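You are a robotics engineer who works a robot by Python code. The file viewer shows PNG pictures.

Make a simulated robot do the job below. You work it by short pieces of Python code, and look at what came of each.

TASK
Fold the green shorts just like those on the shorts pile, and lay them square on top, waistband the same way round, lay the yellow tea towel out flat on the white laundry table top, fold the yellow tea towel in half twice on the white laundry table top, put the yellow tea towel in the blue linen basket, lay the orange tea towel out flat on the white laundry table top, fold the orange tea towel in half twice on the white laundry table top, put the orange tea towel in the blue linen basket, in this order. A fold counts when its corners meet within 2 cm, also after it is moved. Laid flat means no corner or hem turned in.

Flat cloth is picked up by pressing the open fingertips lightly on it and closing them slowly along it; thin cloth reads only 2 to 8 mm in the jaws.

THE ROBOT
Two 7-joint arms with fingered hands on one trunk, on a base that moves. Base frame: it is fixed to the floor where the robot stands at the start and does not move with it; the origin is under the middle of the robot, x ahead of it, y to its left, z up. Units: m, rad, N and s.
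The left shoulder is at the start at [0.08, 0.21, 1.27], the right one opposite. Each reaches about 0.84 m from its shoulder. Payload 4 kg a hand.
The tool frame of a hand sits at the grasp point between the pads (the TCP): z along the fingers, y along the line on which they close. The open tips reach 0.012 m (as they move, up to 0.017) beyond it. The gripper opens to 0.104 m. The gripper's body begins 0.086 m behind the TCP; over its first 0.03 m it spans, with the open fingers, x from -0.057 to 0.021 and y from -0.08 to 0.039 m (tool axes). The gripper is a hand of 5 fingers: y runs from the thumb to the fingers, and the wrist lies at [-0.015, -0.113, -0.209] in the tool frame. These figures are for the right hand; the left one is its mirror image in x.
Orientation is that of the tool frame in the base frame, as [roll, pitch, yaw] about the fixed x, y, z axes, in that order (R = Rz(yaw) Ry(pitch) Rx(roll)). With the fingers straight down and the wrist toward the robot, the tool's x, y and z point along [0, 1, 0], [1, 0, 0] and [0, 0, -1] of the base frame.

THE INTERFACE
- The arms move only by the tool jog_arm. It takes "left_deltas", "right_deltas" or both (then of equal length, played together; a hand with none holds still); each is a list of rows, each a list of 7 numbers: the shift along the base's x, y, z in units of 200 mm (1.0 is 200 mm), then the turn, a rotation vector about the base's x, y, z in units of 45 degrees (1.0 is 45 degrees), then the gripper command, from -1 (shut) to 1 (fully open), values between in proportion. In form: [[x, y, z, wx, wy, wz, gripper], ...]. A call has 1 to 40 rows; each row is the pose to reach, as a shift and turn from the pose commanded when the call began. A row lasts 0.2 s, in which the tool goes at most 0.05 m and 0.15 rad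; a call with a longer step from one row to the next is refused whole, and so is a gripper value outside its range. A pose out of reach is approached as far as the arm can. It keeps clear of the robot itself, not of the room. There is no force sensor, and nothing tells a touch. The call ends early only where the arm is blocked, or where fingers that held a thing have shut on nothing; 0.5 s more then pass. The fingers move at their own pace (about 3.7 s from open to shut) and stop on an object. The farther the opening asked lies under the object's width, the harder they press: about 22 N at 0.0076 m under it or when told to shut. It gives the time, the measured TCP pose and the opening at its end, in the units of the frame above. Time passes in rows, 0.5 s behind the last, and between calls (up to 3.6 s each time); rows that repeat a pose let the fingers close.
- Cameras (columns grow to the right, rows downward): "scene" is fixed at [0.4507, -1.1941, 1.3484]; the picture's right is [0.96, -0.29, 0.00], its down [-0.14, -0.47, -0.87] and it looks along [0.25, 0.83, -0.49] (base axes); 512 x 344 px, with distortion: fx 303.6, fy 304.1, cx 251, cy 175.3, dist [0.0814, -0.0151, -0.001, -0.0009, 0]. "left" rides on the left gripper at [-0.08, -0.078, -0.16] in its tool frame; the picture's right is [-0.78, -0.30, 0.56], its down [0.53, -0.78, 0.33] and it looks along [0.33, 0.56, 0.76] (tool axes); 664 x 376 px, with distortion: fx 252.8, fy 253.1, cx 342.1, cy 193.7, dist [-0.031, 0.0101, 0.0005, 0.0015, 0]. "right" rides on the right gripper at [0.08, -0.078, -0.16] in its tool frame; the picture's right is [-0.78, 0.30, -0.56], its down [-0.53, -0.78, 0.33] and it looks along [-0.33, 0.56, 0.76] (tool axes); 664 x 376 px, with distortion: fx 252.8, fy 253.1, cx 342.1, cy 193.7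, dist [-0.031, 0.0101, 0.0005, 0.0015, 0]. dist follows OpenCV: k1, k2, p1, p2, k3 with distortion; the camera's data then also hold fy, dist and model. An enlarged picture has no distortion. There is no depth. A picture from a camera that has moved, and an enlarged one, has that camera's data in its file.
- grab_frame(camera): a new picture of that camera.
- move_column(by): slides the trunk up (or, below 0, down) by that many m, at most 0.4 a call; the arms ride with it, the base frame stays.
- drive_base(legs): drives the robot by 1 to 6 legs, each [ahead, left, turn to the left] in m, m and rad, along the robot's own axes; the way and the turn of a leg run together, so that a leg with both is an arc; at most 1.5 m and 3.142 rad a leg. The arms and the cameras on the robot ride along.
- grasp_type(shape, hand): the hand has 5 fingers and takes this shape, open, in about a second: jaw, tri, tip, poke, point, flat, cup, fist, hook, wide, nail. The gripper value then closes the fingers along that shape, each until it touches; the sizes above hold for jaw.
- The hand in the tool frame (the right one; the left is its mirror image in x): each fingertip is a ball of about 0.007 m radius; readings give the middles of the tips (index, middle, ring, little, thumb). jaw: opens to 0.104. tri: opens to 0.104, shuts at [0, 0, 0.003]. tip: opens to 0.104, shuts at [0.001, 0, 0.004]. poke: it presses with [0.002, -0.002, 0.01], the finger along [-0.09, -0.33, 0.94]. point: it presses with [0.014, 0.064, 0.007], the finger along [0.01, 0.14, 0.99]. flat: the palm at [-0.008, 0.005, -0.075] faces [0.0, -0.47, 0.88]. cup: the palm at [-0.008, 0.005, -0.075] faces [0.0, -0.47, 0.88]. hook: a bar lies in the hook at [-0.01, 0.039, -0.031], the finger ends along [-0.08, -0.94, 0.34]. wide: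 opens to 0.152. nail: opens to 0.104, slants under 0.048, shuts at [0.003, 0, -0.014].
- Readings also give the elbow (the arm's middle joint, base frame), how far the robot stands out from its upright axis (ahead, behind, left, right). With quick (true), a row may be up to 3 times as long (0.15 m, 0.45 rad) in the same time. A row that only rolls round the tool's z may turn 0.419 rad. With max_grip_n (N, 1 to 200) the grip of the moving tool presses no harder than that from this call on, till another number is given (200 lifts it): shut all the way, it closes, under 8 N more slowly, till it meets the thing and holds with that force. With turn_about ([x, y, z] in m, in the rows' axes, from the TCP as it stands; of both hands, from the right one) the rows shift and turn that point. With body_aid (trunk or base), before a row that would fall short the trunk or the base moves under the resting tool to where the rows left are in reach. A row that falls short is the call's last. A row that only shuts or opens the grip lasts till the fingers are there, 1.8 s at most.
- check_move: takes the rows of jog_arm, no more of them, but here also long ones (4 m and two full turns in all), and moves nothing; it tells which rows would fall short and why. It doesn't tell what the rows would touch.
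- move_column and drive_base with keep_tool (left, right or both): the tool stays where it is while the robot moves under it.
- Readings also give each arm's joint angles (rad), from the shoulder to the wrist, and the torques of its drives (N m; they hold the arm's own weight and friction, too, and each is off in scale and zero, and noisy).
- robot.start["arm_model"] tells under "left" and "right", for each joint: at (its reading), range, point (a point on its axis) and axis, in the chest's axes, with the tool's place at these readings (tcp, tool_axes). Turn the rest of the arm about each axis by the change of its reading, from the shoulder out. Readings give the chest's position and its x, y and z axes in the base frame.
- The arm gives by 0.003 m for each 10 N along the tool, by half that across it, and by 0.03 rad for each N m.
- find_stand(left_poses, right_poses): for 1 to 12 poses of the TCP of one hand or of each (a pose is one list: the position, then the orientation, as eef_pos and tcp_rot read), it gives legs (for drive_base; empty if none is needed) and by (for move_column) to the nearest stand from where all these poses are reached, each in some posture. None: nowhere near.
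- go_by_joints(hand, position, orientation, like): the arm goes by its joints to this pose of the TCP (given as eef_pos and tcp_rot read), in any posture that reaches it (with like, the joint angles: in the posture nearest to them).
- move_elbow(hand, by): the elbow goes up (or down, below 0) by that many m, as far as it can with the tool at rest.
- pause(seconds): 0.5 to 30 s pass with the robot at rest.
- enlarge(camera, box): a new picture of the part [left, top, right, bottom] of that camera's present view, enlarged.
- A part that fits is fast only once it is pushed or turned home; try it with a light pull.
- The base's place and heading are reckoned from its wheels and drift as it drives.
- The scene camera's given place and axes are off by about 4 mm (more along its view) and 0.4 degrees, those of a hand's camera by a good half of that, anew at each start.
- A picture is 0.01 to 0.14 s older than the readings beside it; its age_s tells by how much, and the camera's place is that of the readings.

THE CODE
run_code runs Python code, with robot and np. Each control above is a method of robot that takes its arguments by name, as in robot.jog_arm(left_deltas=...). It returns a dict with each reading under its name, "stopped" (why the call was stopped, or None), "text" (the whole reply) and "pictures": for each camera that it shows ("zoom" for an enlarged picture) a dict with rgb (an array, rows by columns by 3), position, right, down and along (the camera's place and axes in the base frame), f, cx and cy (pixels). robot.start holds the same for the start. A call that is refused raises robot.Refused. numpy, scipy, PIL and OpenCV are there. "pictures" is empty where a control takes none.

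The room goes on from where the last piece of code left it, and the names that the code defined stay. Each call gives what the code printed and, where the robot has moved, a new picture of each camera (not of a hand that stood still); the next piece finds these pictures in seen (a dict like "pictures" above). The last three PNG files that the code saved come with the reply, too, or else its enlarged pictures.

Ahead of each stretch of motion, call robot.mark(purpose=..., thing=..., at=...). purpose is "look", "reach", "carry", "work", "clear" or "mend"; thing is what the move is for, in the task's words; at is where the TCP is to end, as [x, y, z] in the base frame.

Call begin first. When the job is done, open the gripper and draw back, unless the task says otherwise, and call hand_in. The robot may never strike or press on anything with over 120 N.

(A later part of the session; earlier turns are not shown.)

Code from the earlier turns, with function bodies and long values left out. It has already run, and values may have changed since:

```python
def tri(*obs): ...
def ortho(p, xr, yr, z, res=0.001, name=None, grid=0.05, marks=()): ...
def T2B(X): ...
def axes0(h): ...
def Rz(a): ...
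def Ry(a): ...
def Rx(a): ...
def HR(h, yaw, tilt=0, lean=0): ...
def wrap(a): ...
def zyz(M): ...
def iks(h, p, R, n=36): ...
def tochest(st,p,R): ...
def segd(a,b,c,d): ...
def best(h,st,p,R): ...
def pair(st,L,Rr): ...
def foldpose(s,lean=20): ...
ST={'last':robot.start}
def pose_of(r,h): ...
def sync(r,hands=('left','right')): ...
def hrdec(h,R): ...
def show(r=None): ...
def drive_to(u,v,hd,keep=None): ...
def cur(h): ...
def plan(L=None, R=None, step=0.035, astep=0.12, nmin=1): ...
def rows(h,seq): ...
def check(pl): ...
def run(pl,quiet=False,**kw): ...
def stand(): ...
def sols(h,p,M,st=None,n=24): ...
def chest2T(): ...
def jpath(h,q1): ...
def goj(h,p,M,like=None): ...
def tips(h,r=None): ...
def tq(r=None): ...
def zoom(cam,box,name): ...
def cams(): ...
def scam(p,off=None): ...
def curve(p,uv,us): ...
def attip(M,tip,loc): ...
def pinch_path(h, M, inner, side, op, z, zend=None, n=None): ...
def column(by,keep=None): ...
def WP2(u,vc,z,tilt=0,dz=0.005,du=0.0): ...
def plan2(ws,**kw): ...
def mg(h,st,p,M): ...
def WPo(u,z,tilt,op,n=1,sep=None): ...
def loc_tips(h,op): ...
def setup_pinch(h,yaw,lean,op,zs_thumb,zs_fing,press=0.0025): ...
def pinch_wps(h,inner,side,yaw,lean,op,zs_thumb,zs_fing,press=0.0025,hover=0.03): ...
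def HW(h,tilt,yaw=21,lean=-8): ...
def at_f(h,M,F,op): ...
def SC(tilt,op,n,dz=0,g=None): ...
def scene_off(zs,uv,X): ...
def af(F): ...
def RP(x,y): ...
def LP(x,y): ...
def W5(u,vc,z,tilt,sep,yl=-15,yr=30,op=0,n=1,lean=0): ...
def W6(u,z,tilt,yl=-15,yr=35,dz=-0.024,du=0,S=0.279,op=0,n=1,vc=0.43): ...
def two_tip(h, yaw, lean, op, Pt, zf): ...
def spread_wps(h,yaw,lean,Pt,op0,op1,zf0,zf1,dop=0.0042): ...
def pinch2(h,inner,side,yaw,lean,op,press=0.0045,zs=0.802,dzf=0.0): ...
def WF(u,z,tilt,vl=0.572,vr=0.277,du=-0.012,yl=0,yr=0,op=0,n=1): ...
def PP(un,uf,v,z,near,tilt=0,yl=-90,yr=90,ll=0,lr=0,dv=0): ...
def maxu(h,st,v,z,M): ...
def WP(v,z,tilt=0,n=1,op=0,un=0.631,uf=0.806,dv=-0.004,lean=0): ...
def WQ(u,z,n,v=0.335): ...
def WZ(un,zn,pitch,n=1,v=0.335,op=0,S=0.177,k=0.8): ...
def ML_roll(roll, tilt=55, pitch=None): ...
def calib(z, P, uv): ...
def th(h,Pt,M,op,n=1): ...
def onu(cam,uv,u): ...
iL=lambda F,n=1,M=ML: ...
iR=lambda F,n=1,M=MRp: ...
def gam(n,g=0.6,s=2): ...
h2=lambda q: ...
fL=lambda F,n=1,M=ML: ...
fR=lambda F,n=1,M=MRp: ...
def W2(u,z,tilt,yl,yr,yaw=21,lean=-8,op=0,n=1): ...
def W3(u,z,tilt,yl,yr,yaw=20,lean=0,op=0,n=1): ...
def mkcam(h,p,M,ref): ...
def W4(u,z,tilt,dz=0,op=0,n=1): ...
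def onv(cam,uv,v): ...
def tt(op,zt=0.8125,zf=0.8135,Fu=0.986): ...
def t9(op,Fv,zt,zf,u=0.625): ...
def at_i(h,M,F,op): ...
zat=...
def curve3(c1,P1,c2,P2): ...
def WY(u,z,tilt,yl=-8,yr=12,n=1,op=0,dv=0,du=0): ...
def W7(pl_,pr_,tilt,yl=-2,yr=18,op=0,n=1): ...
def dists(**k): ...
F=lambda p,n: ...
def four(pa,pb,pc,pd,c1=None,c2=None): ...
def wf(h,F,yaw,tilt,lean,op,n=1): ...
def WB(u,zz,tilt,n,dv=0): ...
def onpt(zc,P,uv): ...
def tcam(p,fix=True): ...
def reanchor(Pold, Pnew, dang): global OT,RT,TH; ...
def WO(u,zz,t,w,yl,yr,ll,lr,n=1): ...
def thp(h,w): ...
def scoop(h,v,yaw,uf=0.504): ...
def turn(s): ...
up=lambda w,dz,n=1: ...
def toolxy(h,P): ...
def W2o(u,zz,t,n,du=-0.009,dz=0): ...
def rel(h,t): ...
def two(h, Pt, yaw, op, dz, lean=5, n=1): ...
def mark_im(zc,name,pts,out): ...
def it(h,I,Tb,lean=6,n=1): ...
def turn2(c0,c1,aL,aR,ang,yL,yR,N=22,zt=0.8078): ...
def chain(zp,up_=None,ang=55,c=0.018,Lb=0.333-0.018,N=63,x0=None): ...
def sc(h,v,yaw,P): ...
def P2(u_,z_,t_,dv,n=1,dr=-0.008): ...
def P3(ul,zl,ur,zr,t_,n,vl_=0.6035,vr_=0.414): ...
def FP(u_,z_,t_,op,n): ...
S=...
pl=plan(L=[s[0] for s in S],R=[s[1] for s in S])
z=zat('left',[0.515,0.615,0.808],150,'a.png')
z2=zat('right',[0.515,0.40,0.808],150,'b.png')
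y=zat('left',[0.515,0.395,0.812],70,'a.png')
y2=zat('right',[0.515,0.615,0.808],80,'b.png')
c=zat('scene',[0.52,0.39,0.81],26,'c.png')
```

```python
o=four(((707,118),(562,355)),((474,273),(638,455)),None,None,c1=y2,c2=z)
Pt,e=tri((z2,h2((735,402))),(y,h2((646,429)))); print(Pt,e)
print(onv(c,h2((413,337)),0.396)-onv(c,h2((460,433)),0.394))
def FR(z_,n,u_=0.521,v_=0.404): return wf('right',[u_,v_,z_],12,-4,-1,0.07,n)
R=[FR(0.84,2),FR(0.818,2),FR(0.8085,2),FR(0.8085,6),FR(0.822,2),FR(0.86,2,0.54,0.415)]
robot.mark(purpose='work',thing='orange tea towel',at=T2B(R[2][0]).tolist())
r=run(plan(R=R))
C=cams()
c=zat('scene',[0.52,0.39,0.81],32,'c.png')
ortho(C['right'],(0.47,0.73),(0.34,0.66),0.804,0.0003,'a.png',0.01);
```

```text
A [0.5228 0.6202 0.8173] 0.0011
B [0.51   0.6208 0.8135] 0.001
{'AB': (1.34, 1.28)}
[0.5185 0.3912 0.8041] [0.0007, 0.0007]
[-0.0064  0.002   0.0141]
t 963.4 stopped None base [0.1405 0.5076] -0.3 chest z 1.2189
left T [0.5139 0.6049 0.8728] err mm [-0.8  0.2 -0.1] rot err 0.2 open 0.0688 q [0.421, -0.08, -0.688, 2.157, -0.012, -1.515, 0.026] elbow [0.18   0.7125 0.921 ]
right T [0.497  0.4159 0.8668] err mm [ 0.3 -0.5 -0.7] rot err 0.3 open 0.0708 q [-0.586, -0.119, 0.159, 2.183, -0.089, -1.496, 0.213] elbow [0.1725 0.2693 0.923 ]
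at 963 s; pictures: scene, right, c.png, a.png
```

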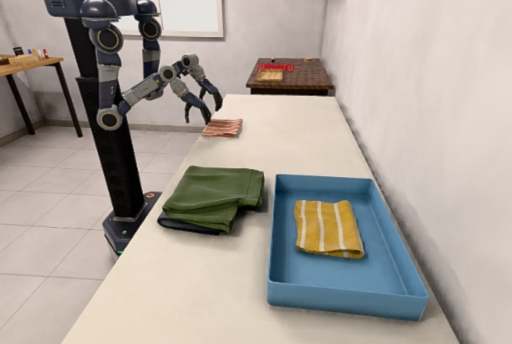

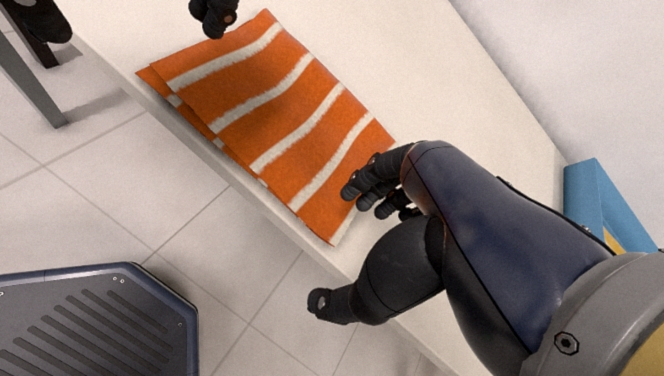

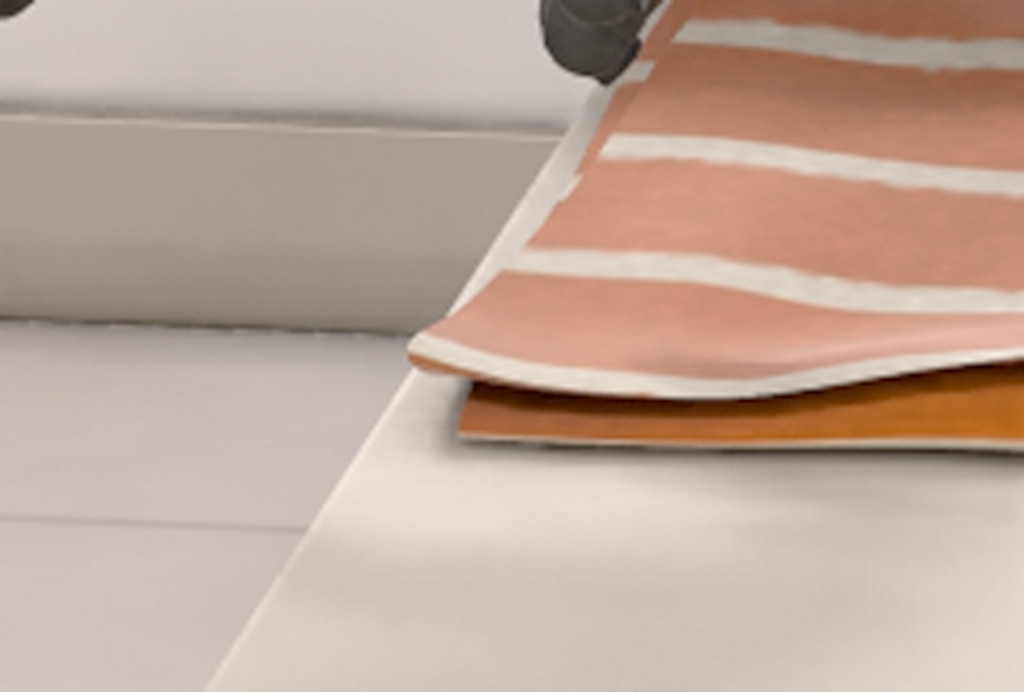

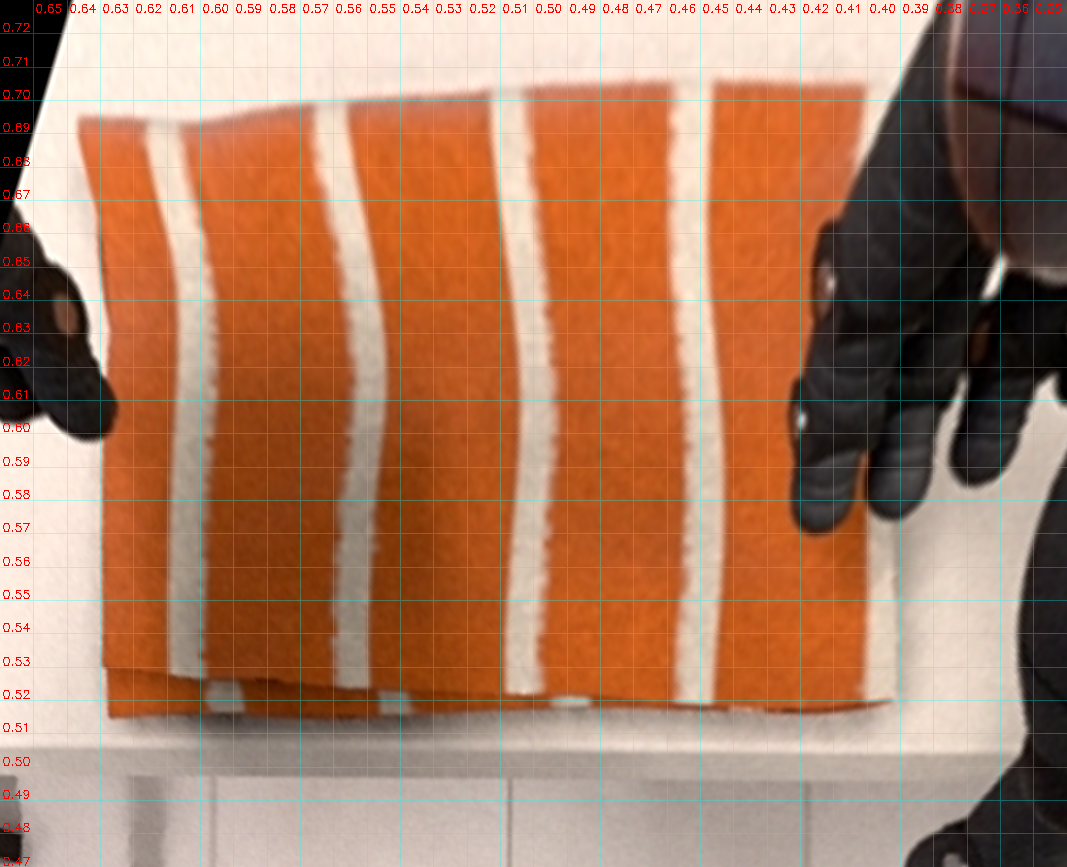

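```python
vl,vr=0.594,0.436
S=[FP(0.558,0.825,-4,0.07,2),FP(0.558,0.8088,-4,0.07,2),FP(0.558,0.8088,-4,0.07,1),FP(0.514,0.8088,-4,0.07,5),FP(0.514,0.8088,-4,0.07,1),FP(0.514,0.822,2,0.07,1)]
PP=[(0.440,0.790,28,0.064,4),(0.462,0.768,48,0.062,3),(0.484,0.768,52,0.058,2)]
L=[s[0] for s in S]+sc('left',vl,-14,PP); R=[s[1] for s in S]+sc('right',vr,12,PP)
for w in L[-4:]: print((w[0]+loc_tips('left',w[2])@w[1].T).round(4).tolist())
pl=plan(L=L,R=R); r=check(pl)
robot.mark(purpose='reach',thing='orange tea towel',at=T2B(L[-1][0]).tolist())
if 'every row' in r['text']: r=run(pl)
C=cams()
z=zat('left',[0.48,0.60,0.80],200,'a.png')
z2=zat('right',[0.48,0.43,0.80],200,'b.png')
c=zat('scene',[0.52,0.45,0.81],55,'c.png')
```

```text
[[0.51, 0.5885, 0.8233], [0.514, 0.6045, 0.822], [0.5188, 0.62, 0.8261], [0.429, 0.615, 0.8211]]
[[0.5067, 0.5712, 0.8261], [0.5109, 0.5871, 0.8258], [0.5134, 0.603, 0.8306], [0.44, 0.594, 0.79]]
[[0.5113, 0.5755, 0.8245], [0.5156, 0.5915, 0.8242], [0.5166, 0.6077, 0.8282], [0.462, 0.594, 0.768]]
[[0.527, 0.5771, 0.8248], [0.5313, 0.593, 0.8246], [0.532, 0.6093, 0.8284], [0.484, 0.594, 0.768]]
21 rows: every row is in reach
left fingertips at the last pose, as now bent (base frame): [[0.708, 0.303, 0.829], [0.718, 0.316, 0.829], [0.726, 0.331, 0.832], [0.729, 0.349, 0.841], [0.67, 0.34, 0.763]]
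right fingertips at the last pose, as now bent (base frame): [[0.657, 0.189, 0.829], [0.653, 0.172, 0.829], [0.646, 0.156, 0.831], [0.634, 0.144, 0.841], [0.603, 0.195, 0.763]]
t 968.1 stopped None base [0.1405 0.5076] -0.3 chest z 1.2192
left T [0.5031 0.5886 0.7987] err mm [-0.5 -0.5  0.2] rot err 0.3 open 0.0575 q [-0.222, -0.614, -0.152, 1.597, 0.187, 0.585, -0.239] elbow [0.0372 0.7627 0.986 ]
right T [0.5036 0.4408 0.7979] err mm [-0.1  0.6 -0.6] rot err 0.2 open 0.058 q [-0.759, -0.543, -0.068, 1.581, -2.204, -0.784, 2.347] elbow [0.0964 0.1784 0.973 ]
at 968 s; pictures: scene, right, left, a.png, b.png, c.png
```

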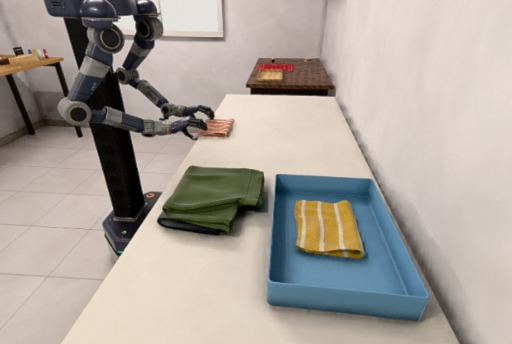

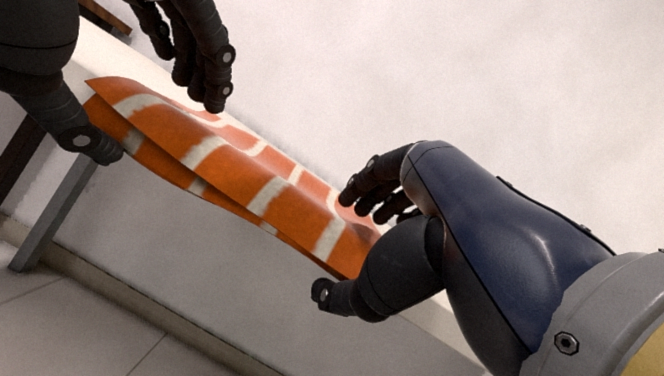

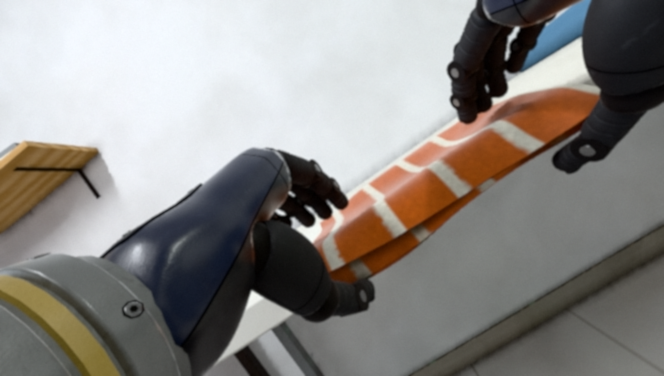

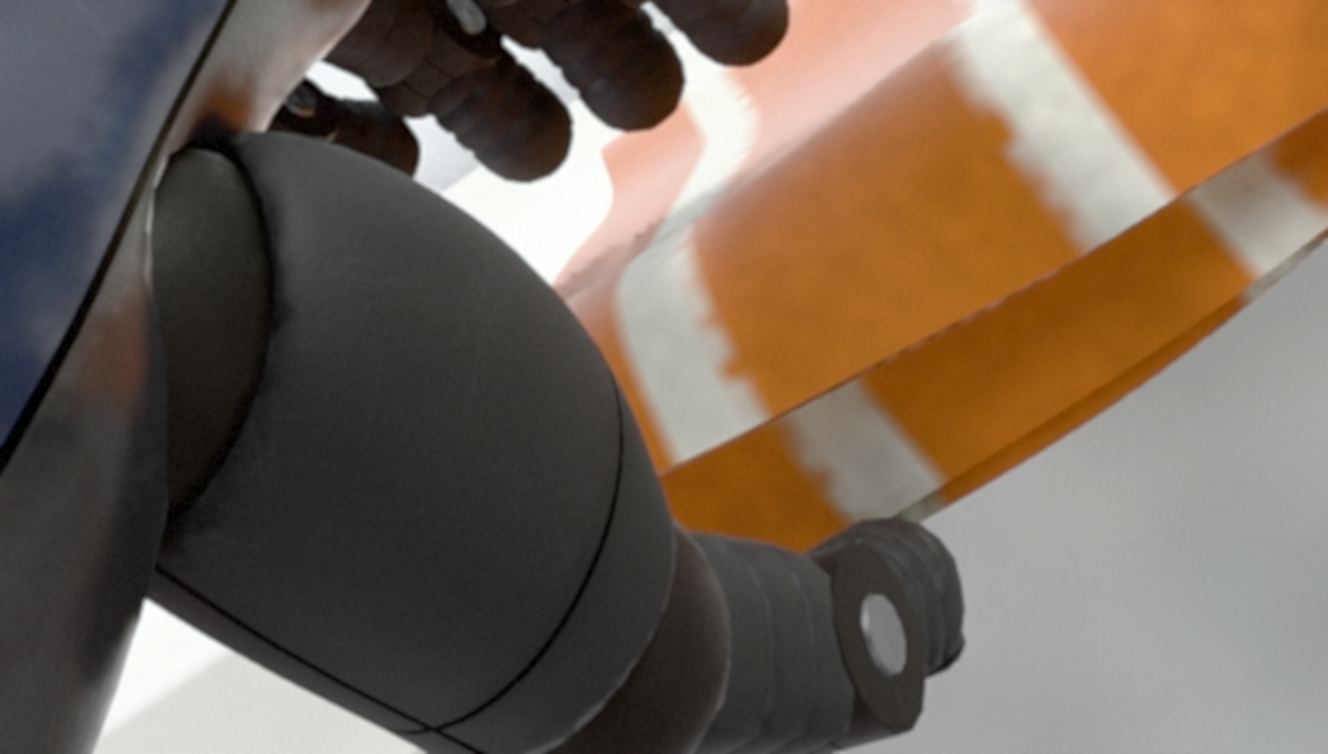

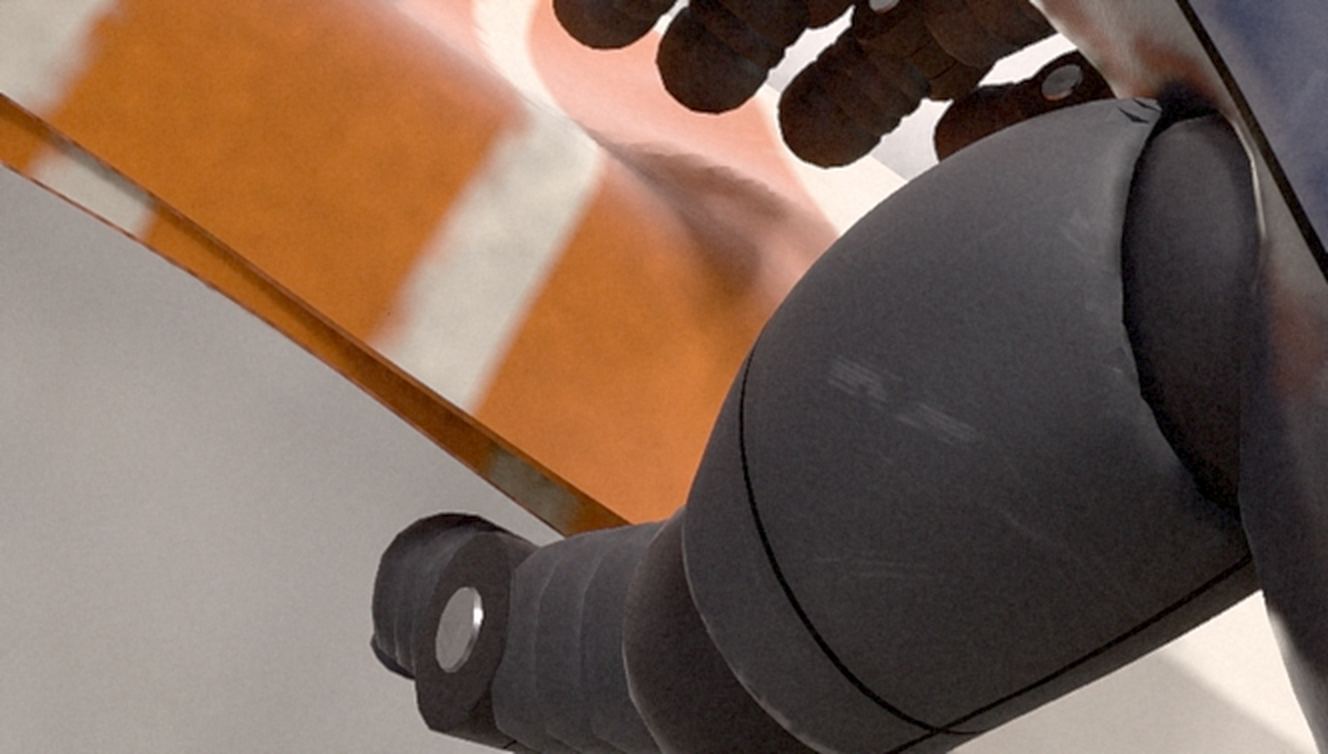

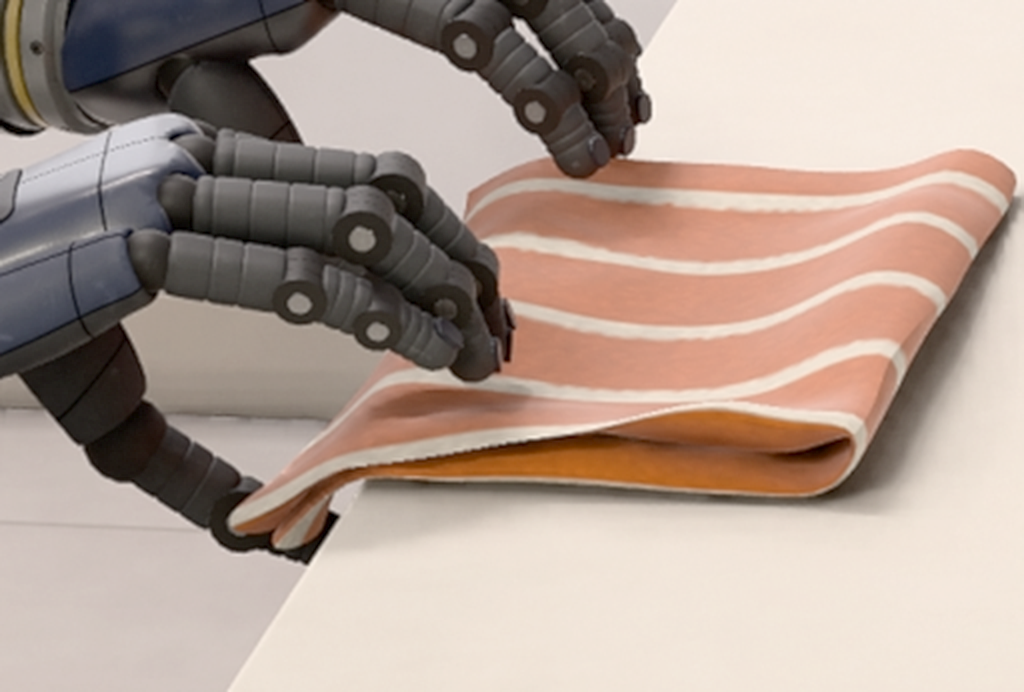

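```python
y2=zat('right',[0.484,0.594,0.782],130,'a.png',0.6)
y=zat('left',[0.484,0.436,0.782],130,'b.png',0.6)
print(tips('left')[4],tips('right')[4],C['left']['position'],C['right']['position'])
print([ (k,v) for k,v in ST['last'].items() if 'allow' in k])
print([j['range'] for j in robot.start['arm_model']['right']['joints']] if 'joints' in robot.start['arm_model']['right'] else robot.start['arm_model']['right'])
```

```text
[0.4837 0.5932 0.7683] [0.4842 0.4365 0.7677] [0.3146 0.5534 0.8355] [0.3164 0.4835 0.8356]
[("left joints allow a turn about the tool's z of", [1.571, -0.873]), ("right joints allow a turn about the tool's z of", [2.618, -2.793])]
{'at': [1.35996, 0.67649, -1.35664, 2.42548, 0.55624, -1.78128, 0.52569], 'range': [[-1.8675, 1.8675], [-1.15192, 2.16421], [-2.56563, 2.56563], [0.03491, 2.56563], [-2.86234, 2.86234], [-2.00713, 2.00713], [-3.00197, 3.00197]], 'point': [[0.0775, -0.2086, 0.0705], [0.0776, -0.2087, 0.0005], [0.0895, -0.2639, -0.0696], [0.0976, -0.3935, -0.2359], [0.1337, -0.339, -0.1628], [0.2459, -0.2389, -0.0249], [0.2881, -0.2391, -0.0807]], 'axis': [[0.0019, -0.001, -1.0], [-0.9779, -0.2092, -0.0016], [0.1325, -0.6131, -0.7788], [-0.0496, -0.7889, 0.6125], [0.55, 0.4904, 0.6761], [0.3981, -0.8655, 0.3039], [0.603, -0.0027, -0.7977]], 'slides': [False, False, False, False, False, False, False], 'tcp': [0.3597, -0.2245, -0.234], 'tool_axes': [[0.0025, 1.0, -0.0015], [1.0, -0.0025, 0.0015], [0.0015, -0.0015, -1.0]]}
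at 968 s; pictures: a.png, b.png
```

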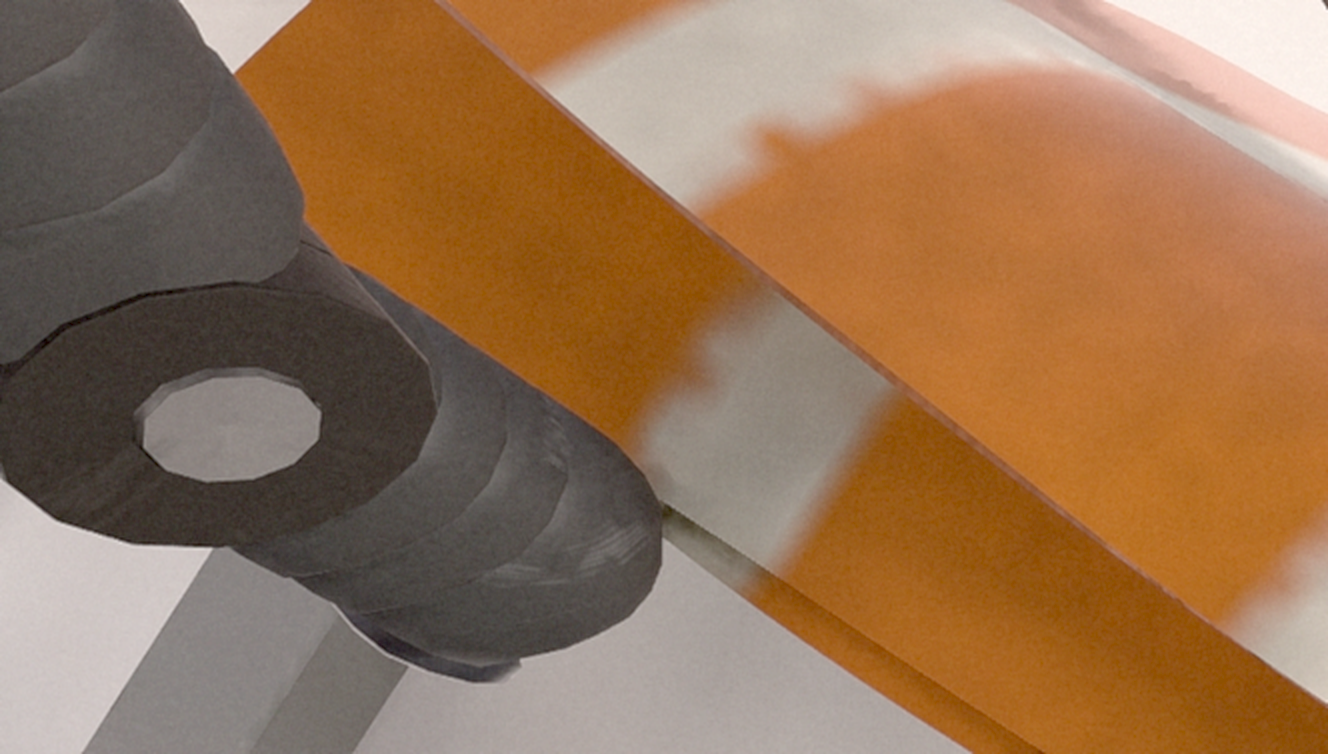

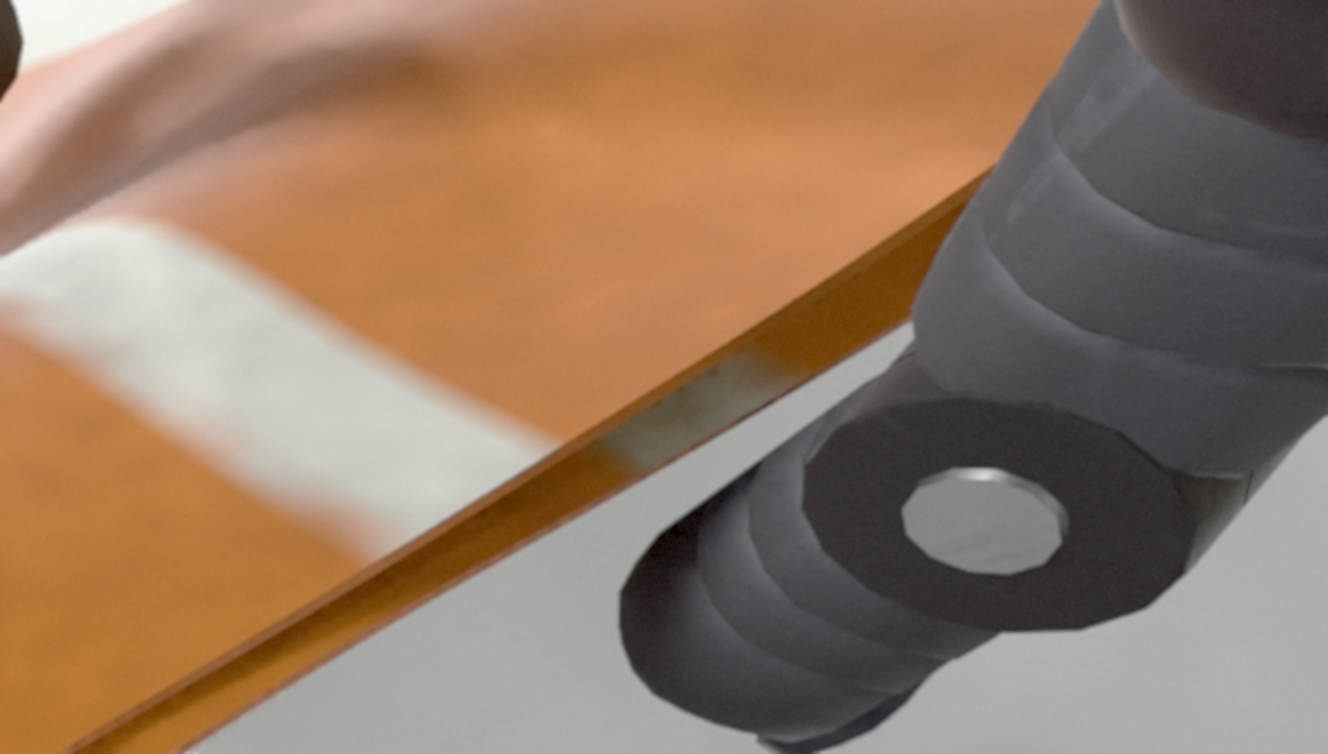

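```python
for n,pr,pl_ in(('B',(776,568),(948,483)),('C',(752,597),(936,508)),('A',(536,80),(675,465))):
    P,e=tri((y2,h2(pr)),(z,h2(pl_))); print('left',n,P.round(4),e)
for n,pr,pl_ in(('C',(484,470),(637,472)),('A',(385,352),(365,565))):
    P,e=tri((z2,h2(pr)),(y,h2(pl_))); print('right',n,P.round(4),e)
# with the known stripe positions
print(onv(y2,h2((752,597)),0.5875).round(4),onv(y2,h2((776,568)),0.5865).round(4),onv(y2,h2((536,80)),0.6075).round(4))
```

```text
left B [0.4842 0.5836 0.7747] [0.0011, 0.0011]
left C [0.4903 0.5874 0.7705] [0.0007, 0.0007]
left A [0.4756 0.6036 0.7944] [0.0012, 0.0012]
right C [0.4884 0.4378 0.7781] [0.0011, 0.0011]
right A [0.4905 0.4537 0.7823] [0.0012, 0.0012]
[0.4907 0.5875 0.7711] [0.4894 0.5865 0.774 ] [0.4811 0.6075 0.7943]
at 968 s; pictures: none, as the robot has not moved
```

```python
PL=[(0.481,0.759,54,0.068,2),(0.487,0.7555,54,0.072,1),(0.4945,0.7565,54,0.072,2),(0.4945,0.7645,54,0.066,2),(0.489,0.7705,53,0.062,2),(0.4835,0.778,52,0.058,2),(0.481,0.788,50,0.053,2)]
PR=[(0.485,0.765,54,0.068,2),(0.489,0.764,54,0.072,1),(0.4940,0.7645,54,0.072,2),(0.4940,0.7715,54,0.066,2),(0.4895,0.776,53,0.062,2),(0.485,0.782,52,0.058,2),(0.483,0.790,50,0.053,2)]
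L=sc('left',vl,-14,PL); R=sc('right',vr,12,PR)
print([round(float((w[0]+loc_tips('left',w[2])@w[1].T)[1,2]),4) for w in L])
pl=plan(L=L,R=R); r=check(pl)
robot.mark(purpose='reach',thing='orange tea towel',at=T2B(L[-1][0]).tolist())
if 'every row' in r['text']: r=run(pl)
C=cams()
y2=zat('right',[0.484,0.594,0.795],150,'a.png',0.6)
y=zat('left',[0.484,0.436,0.795],150,'b.png',0.6)
c=zat('scene',[0.52,0.45,0.81],55,'c.png')
```

```text
[0.8253, 0.825, 0.826, 0.8291, 0.8311, 0.8346, 0.8391]
13 rows: every row is in reach
left fingertips at the last pose, as now bent (base frame): [[0.702, 0.306, 0.841], [0.713, 0.319, 0.841], [0.721, 0.333, 0.844], [0.724, 0.35, 0.854], [0.669, 0.34, 0.786]]
right fingertips at the last pose, as now bent (base frame): [[0.652, 0.19, 0.843], [0.649, 0.173, 0.843], [0.642, 0.157, 0.846], [0.631, 0.146, 0.854], [0.605, 0.194, 0.788]]
t 971.5 stopped None base [0.1405 0.5076] -0.3 chest z 1.2189
left T [0.4991 0.5892 0.8162] err mm [-0.9 -0.   0.3] rot err 0.2 open 0.0522 q [-0.199, -0.667, -0.162, 1.71, 0.19, 0.483, -0.264] elbow [0.025  0.7604 0.995 ]
right T [0.5024 0.4399 0.8174] err mm [ 0.2 -0.2 -0.5] rot err 0.2 open 0.0527 q [-0.693, -0.585, -0.091, 1.696, -2.154, -0.688, 2.253] elbow [0.0804 0.1799 0.98  ]
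at 971 s; pictures: scene, right, left, a.png, b.png, c.png
```

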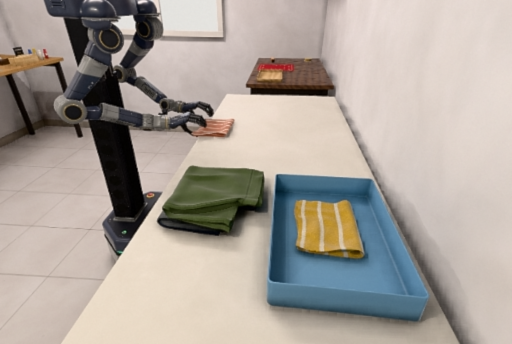

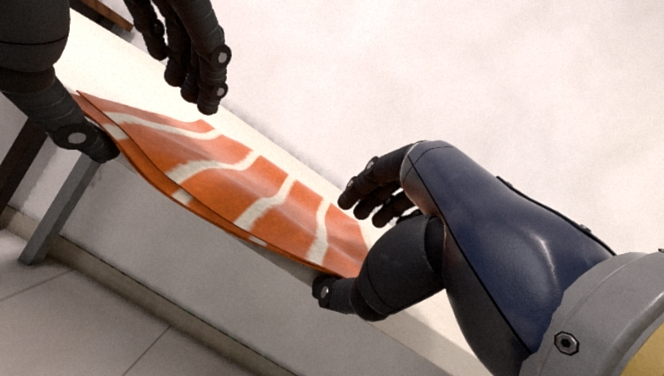

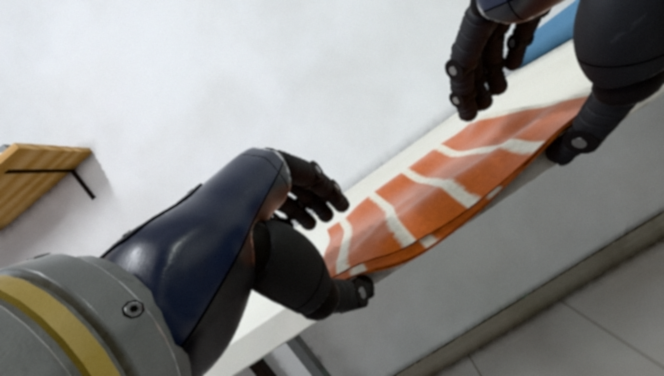

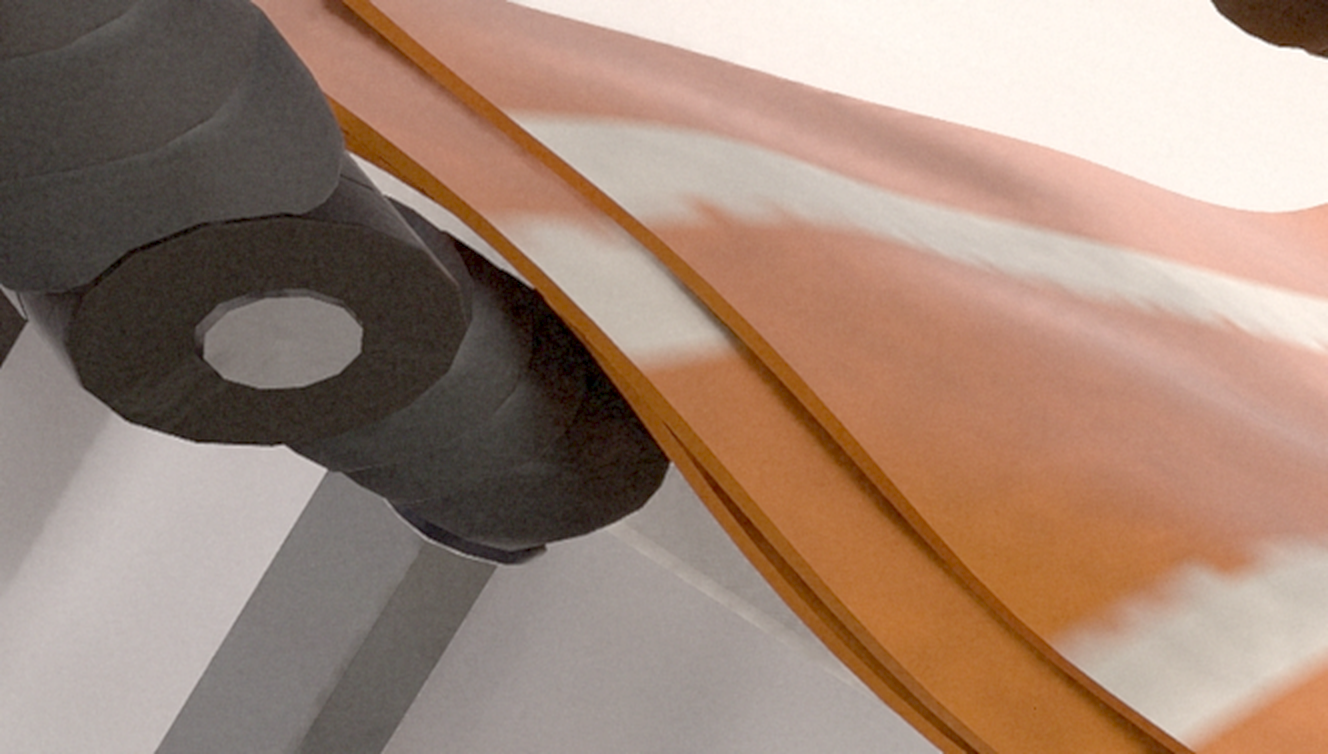

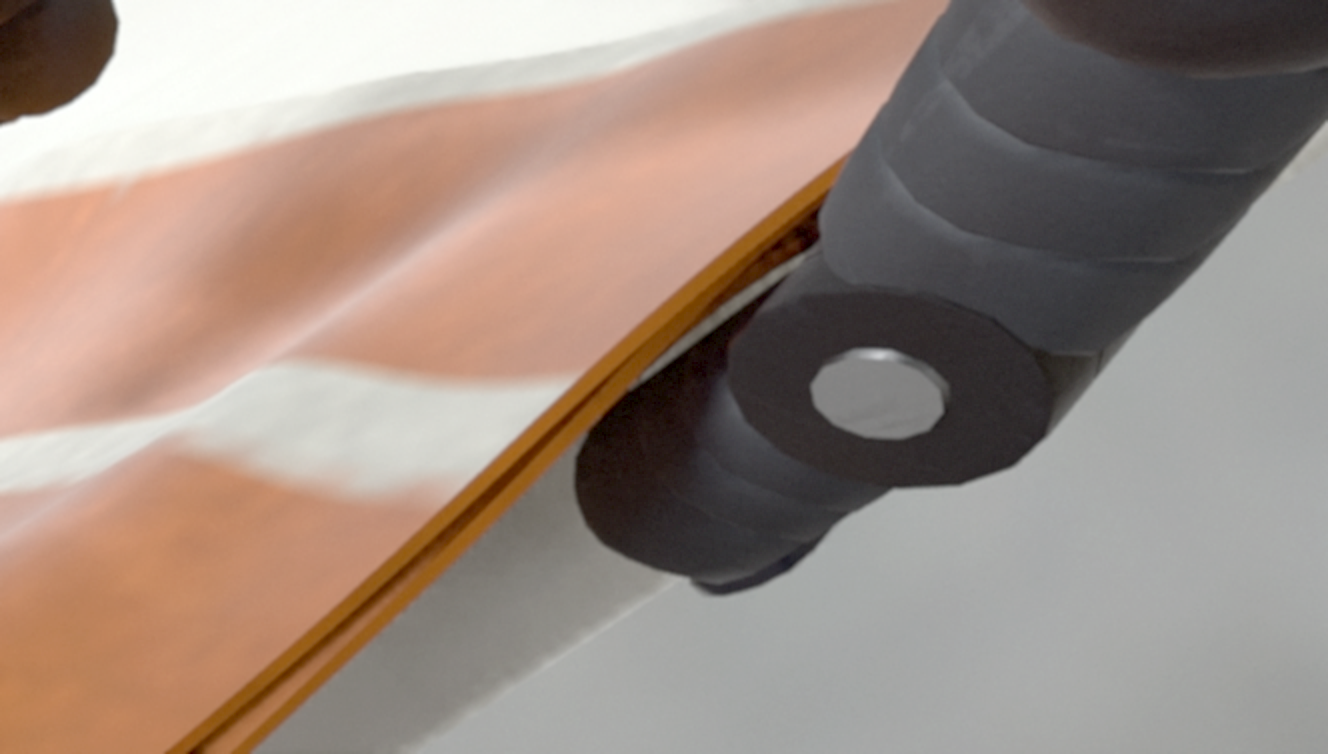

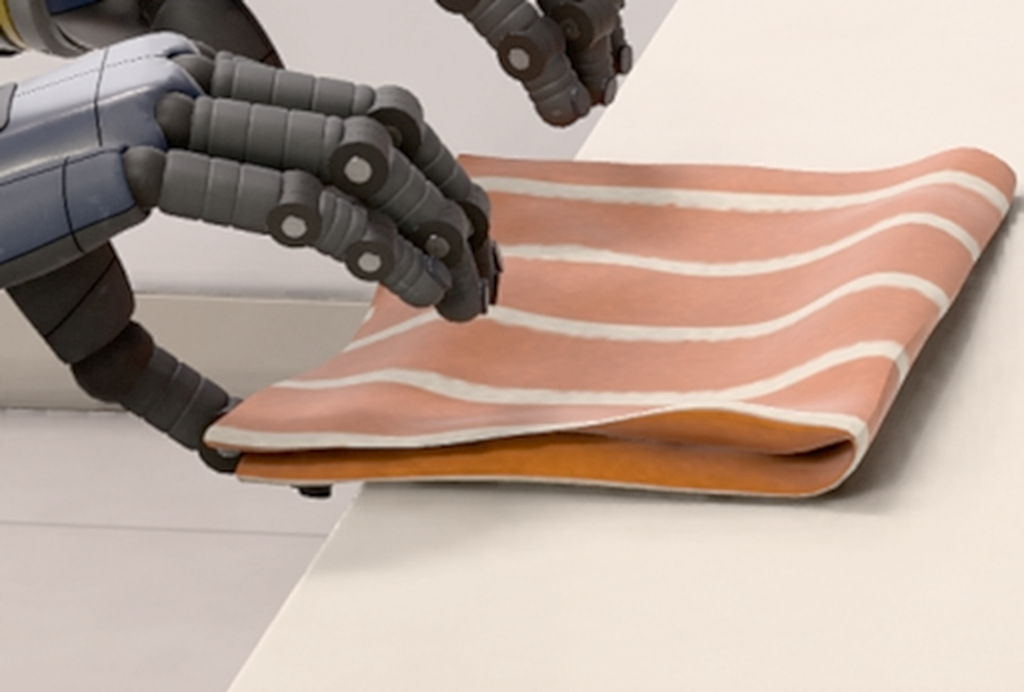

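```python
PP=[(0.486,0.799,47,0.046,2),(0.492,0.809,42,0.036,2),(0.497,0.8155,38,0.022,3),(0.498,0.8165,35,0.0,5),(0.498,0.8165,35,0.0,2)]
L=sc('left',vl,-14,PP); R=sc('right',vr,12,PP)
pl=plan(L=L,R=R); r=check(pl)
robot.mark(purpose='reach',thing='orange tea towel',at=T2B(L[-1][0]).tolist())
if 'every row' in r['text']: r=run(pl,max_grip_n=12)
C=cams()
y2=zat('right',[0.495,0.594,0.82],150,'a.png',0.6)
y=zat('left',[0.495,0.436,0.82],150,'b.png',0.6)
c=zat('scene',[0.52,0.45,0.81],55,'c.png')
```

```text
14 rows: every row is in reach
left fingertips at the last pose, as now bent (base frame): [[0.708, 0.306, 0.839], [0.719, 0.319, 0.839], [0.728, 0.333, 0.843], [0.733, 0.348, 0.854], [0.669, 0.346, 0.801]]
right fingertips at the last pose, as now bent (base frame): [[0.654, 0.186, 0.839], [0.651, 0.17, 0.839], [0.645, 0.154, 0.842], [0.637, 0.14, 0.853], [0.599, 0.193, 0.801]]
t 975.3 stopped None base [0.1405 0.5076] -0.3 chest z 1.219
left T [0.5019 0.5933 0.823 ] err mm [-0.5  0.4 -0.2] rot err 0.2 open 0.0 q [-0.026, -0.695, -0.222, 1.941, 0.194, -0.003, -0.342] elbow [0.0149 0.7272 1.001 ]
right T [0.502  0.437  0.8226] err mm [-0.3  0.1 -0.6] rot err 0.3 open 0.0 q [-0.183, -0.644, -0.264, 1.922, -1.532, -0.223, 1.44] elbow [0.0285 0.2573 0.991 ]
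at 975 s; pictures: scene, right, left, a.png, b.png, c.png
```

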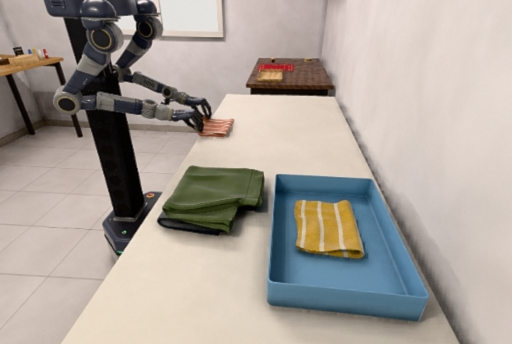

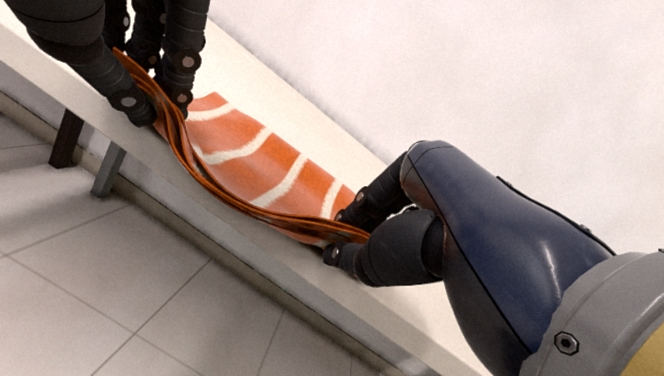

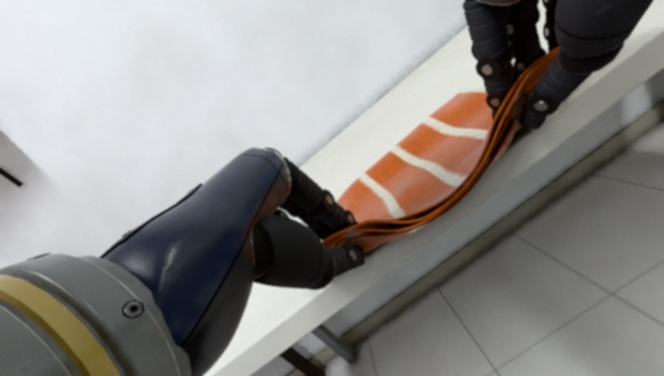

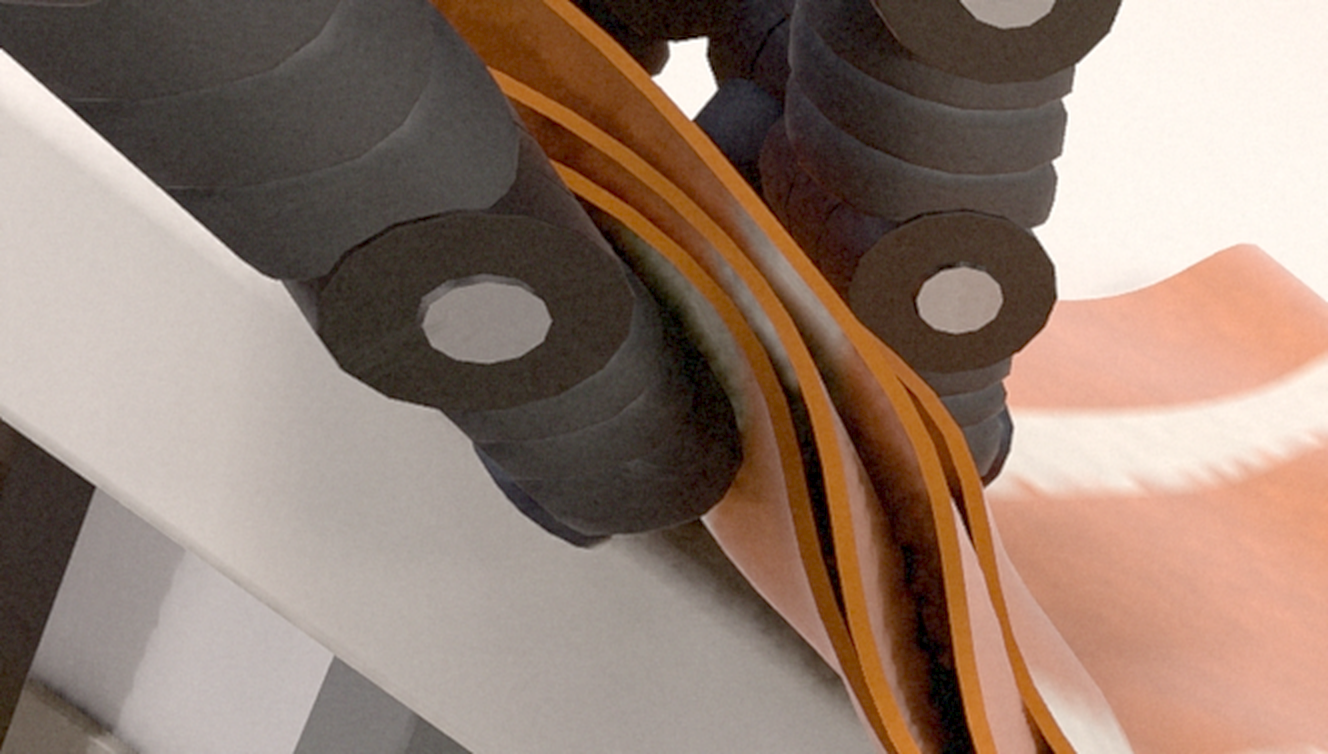

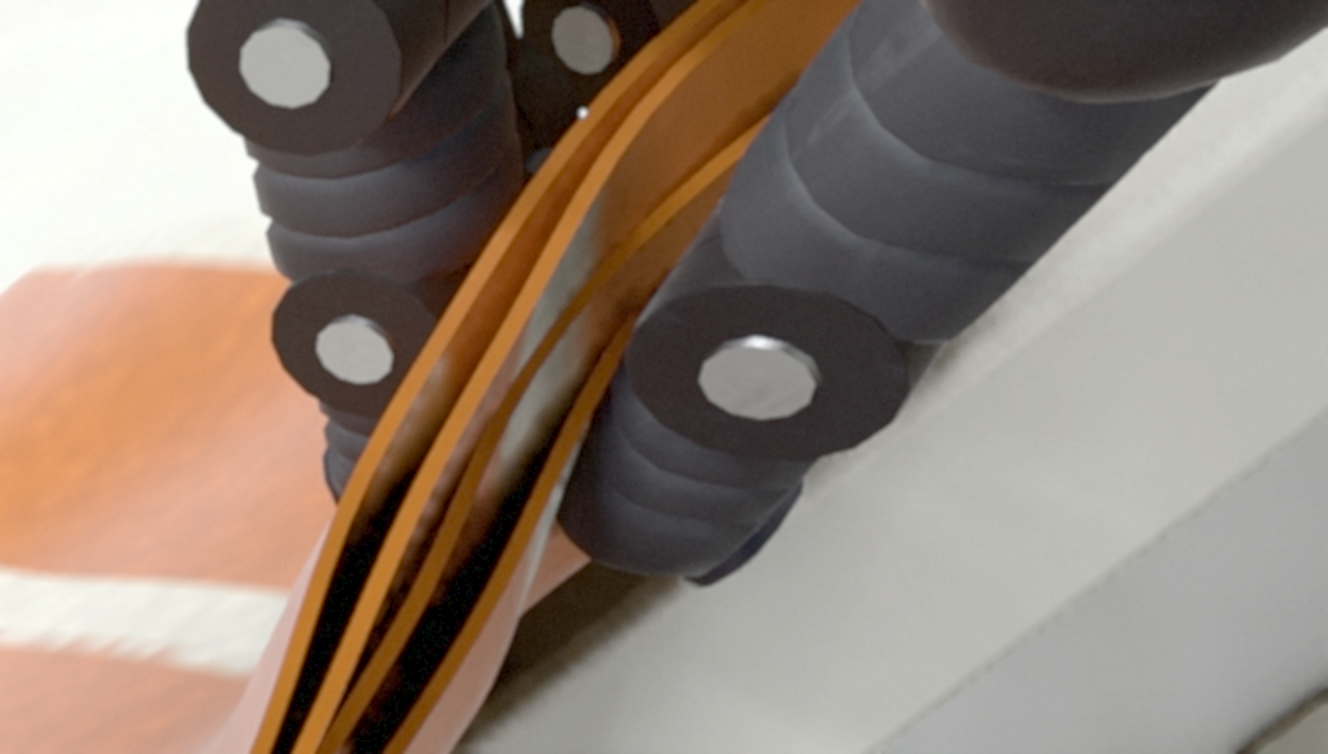

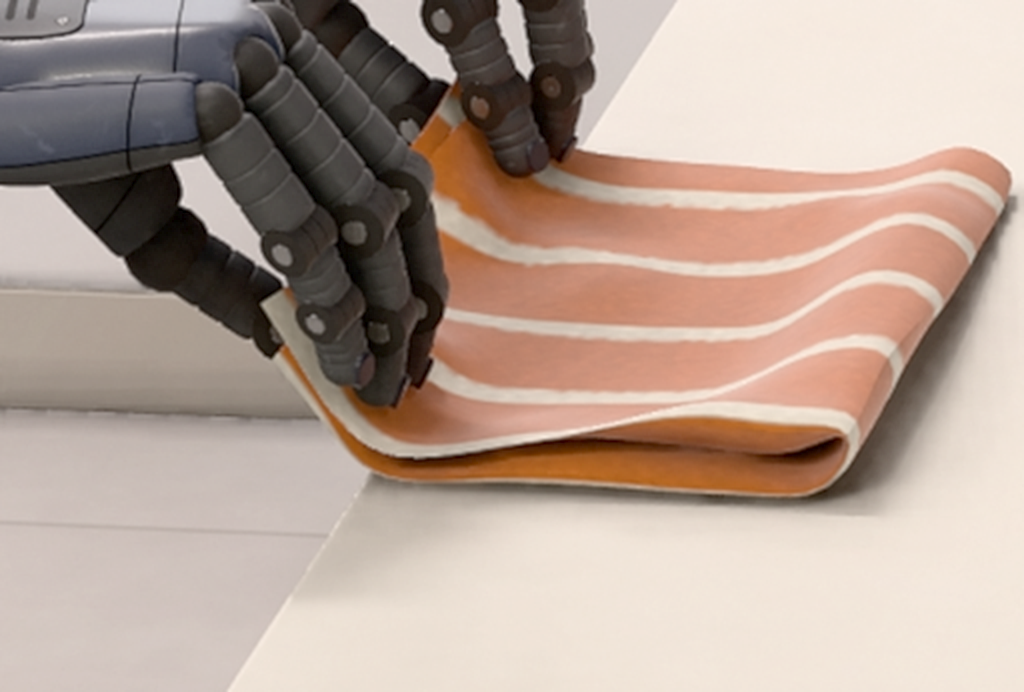

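```python
vc=0.515; wd=0.156
S=[WO(0.52,0.848,36,wd,-14,12,0,0,2),WO(0.555,0.888,38,wd,-14,12,0,0,2),WO(0.592,0.93,40,wd,-14,12,0,0,2),WO(0.615,0.975,42,wd,-14,12,0,0,2),WO(0.62,1.05,44,wd,-14,12,0,0,3)]
pl=plan(L=[s[0] for s in S],R=[s[1] for s in S]); r=check(pl)
robot.mark(purpose='carry',thing='orange tea towel',at=T2B([0.62,vc,1.10]).tolist())
if 'every row' in r['text']:
    r=run(pl); r=column(0.051)
C=cams()
c=zat('scene',[0.62,0.50,1.03],90,'c.png')
```

```text
11 rows: every row is in reach
left fingertips at the last pose, as now bent (base frame): [[0.797, 0.269, 1.051], [0.809, 0.284, 1.049], [0.813, 0.301, 1.049], [0.817, 0.319, 1.06], [0.791, 0.283, 1.04]]
right fingertips at the last pose, as now bent (base frame): [[0.74, 0.143, 1.05], [0.736, 0.126, 1.05], [0.727, 0.111, 1.05], [0.715, 0.098, 1.06], [0.728, 0.139, 1.039]]
t 978.1 stopped None base [0.1405 0.5076] -0.3 chest z 1.2196
left T [0.6193 0.5926 1.0501] err mm [-0.7 -0.4  0.1] rot err 0.4 open 0.0 q [0.321, -0.066, -0.593, 2.286, -0.044, -0.81, 0.002] elbow [0.1828 0.716  0.921 ]
right T [0.6199 0.4368 1.0493] err mm [-0.1 -0.2 -0.7] rot err 0.4 open 0.0 q [-0.627, -0.021, 0.215, 2.264, -0.258, -0.853, 0.206] elbow [0.1968 0.2859 0.92  ]
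t 979.5 stopped None base [0.1405 0.5076] -0.3 chest z 1.2703
left T [0.6202 0.5928 1.1001] err mm [0. 0. 0.] rot err 0.0 open 0.0 q [0.319, -0.066, -0.59, 2.285, -0.042, -0.81, 0.0] elbow [0.1837 0.7164 0.972 ]
right T [0.6207 0.437  1.0993] err mm [0. 0. 0.] rot err 0.0 open 0.0 q [-0.712, -0.023, 0.3, 2.262, -0.258, -0.852, 0.208] elbow [0.1973 0.285  0.971 ]
at 980 s; pictures: scene, right, left, c.png
```

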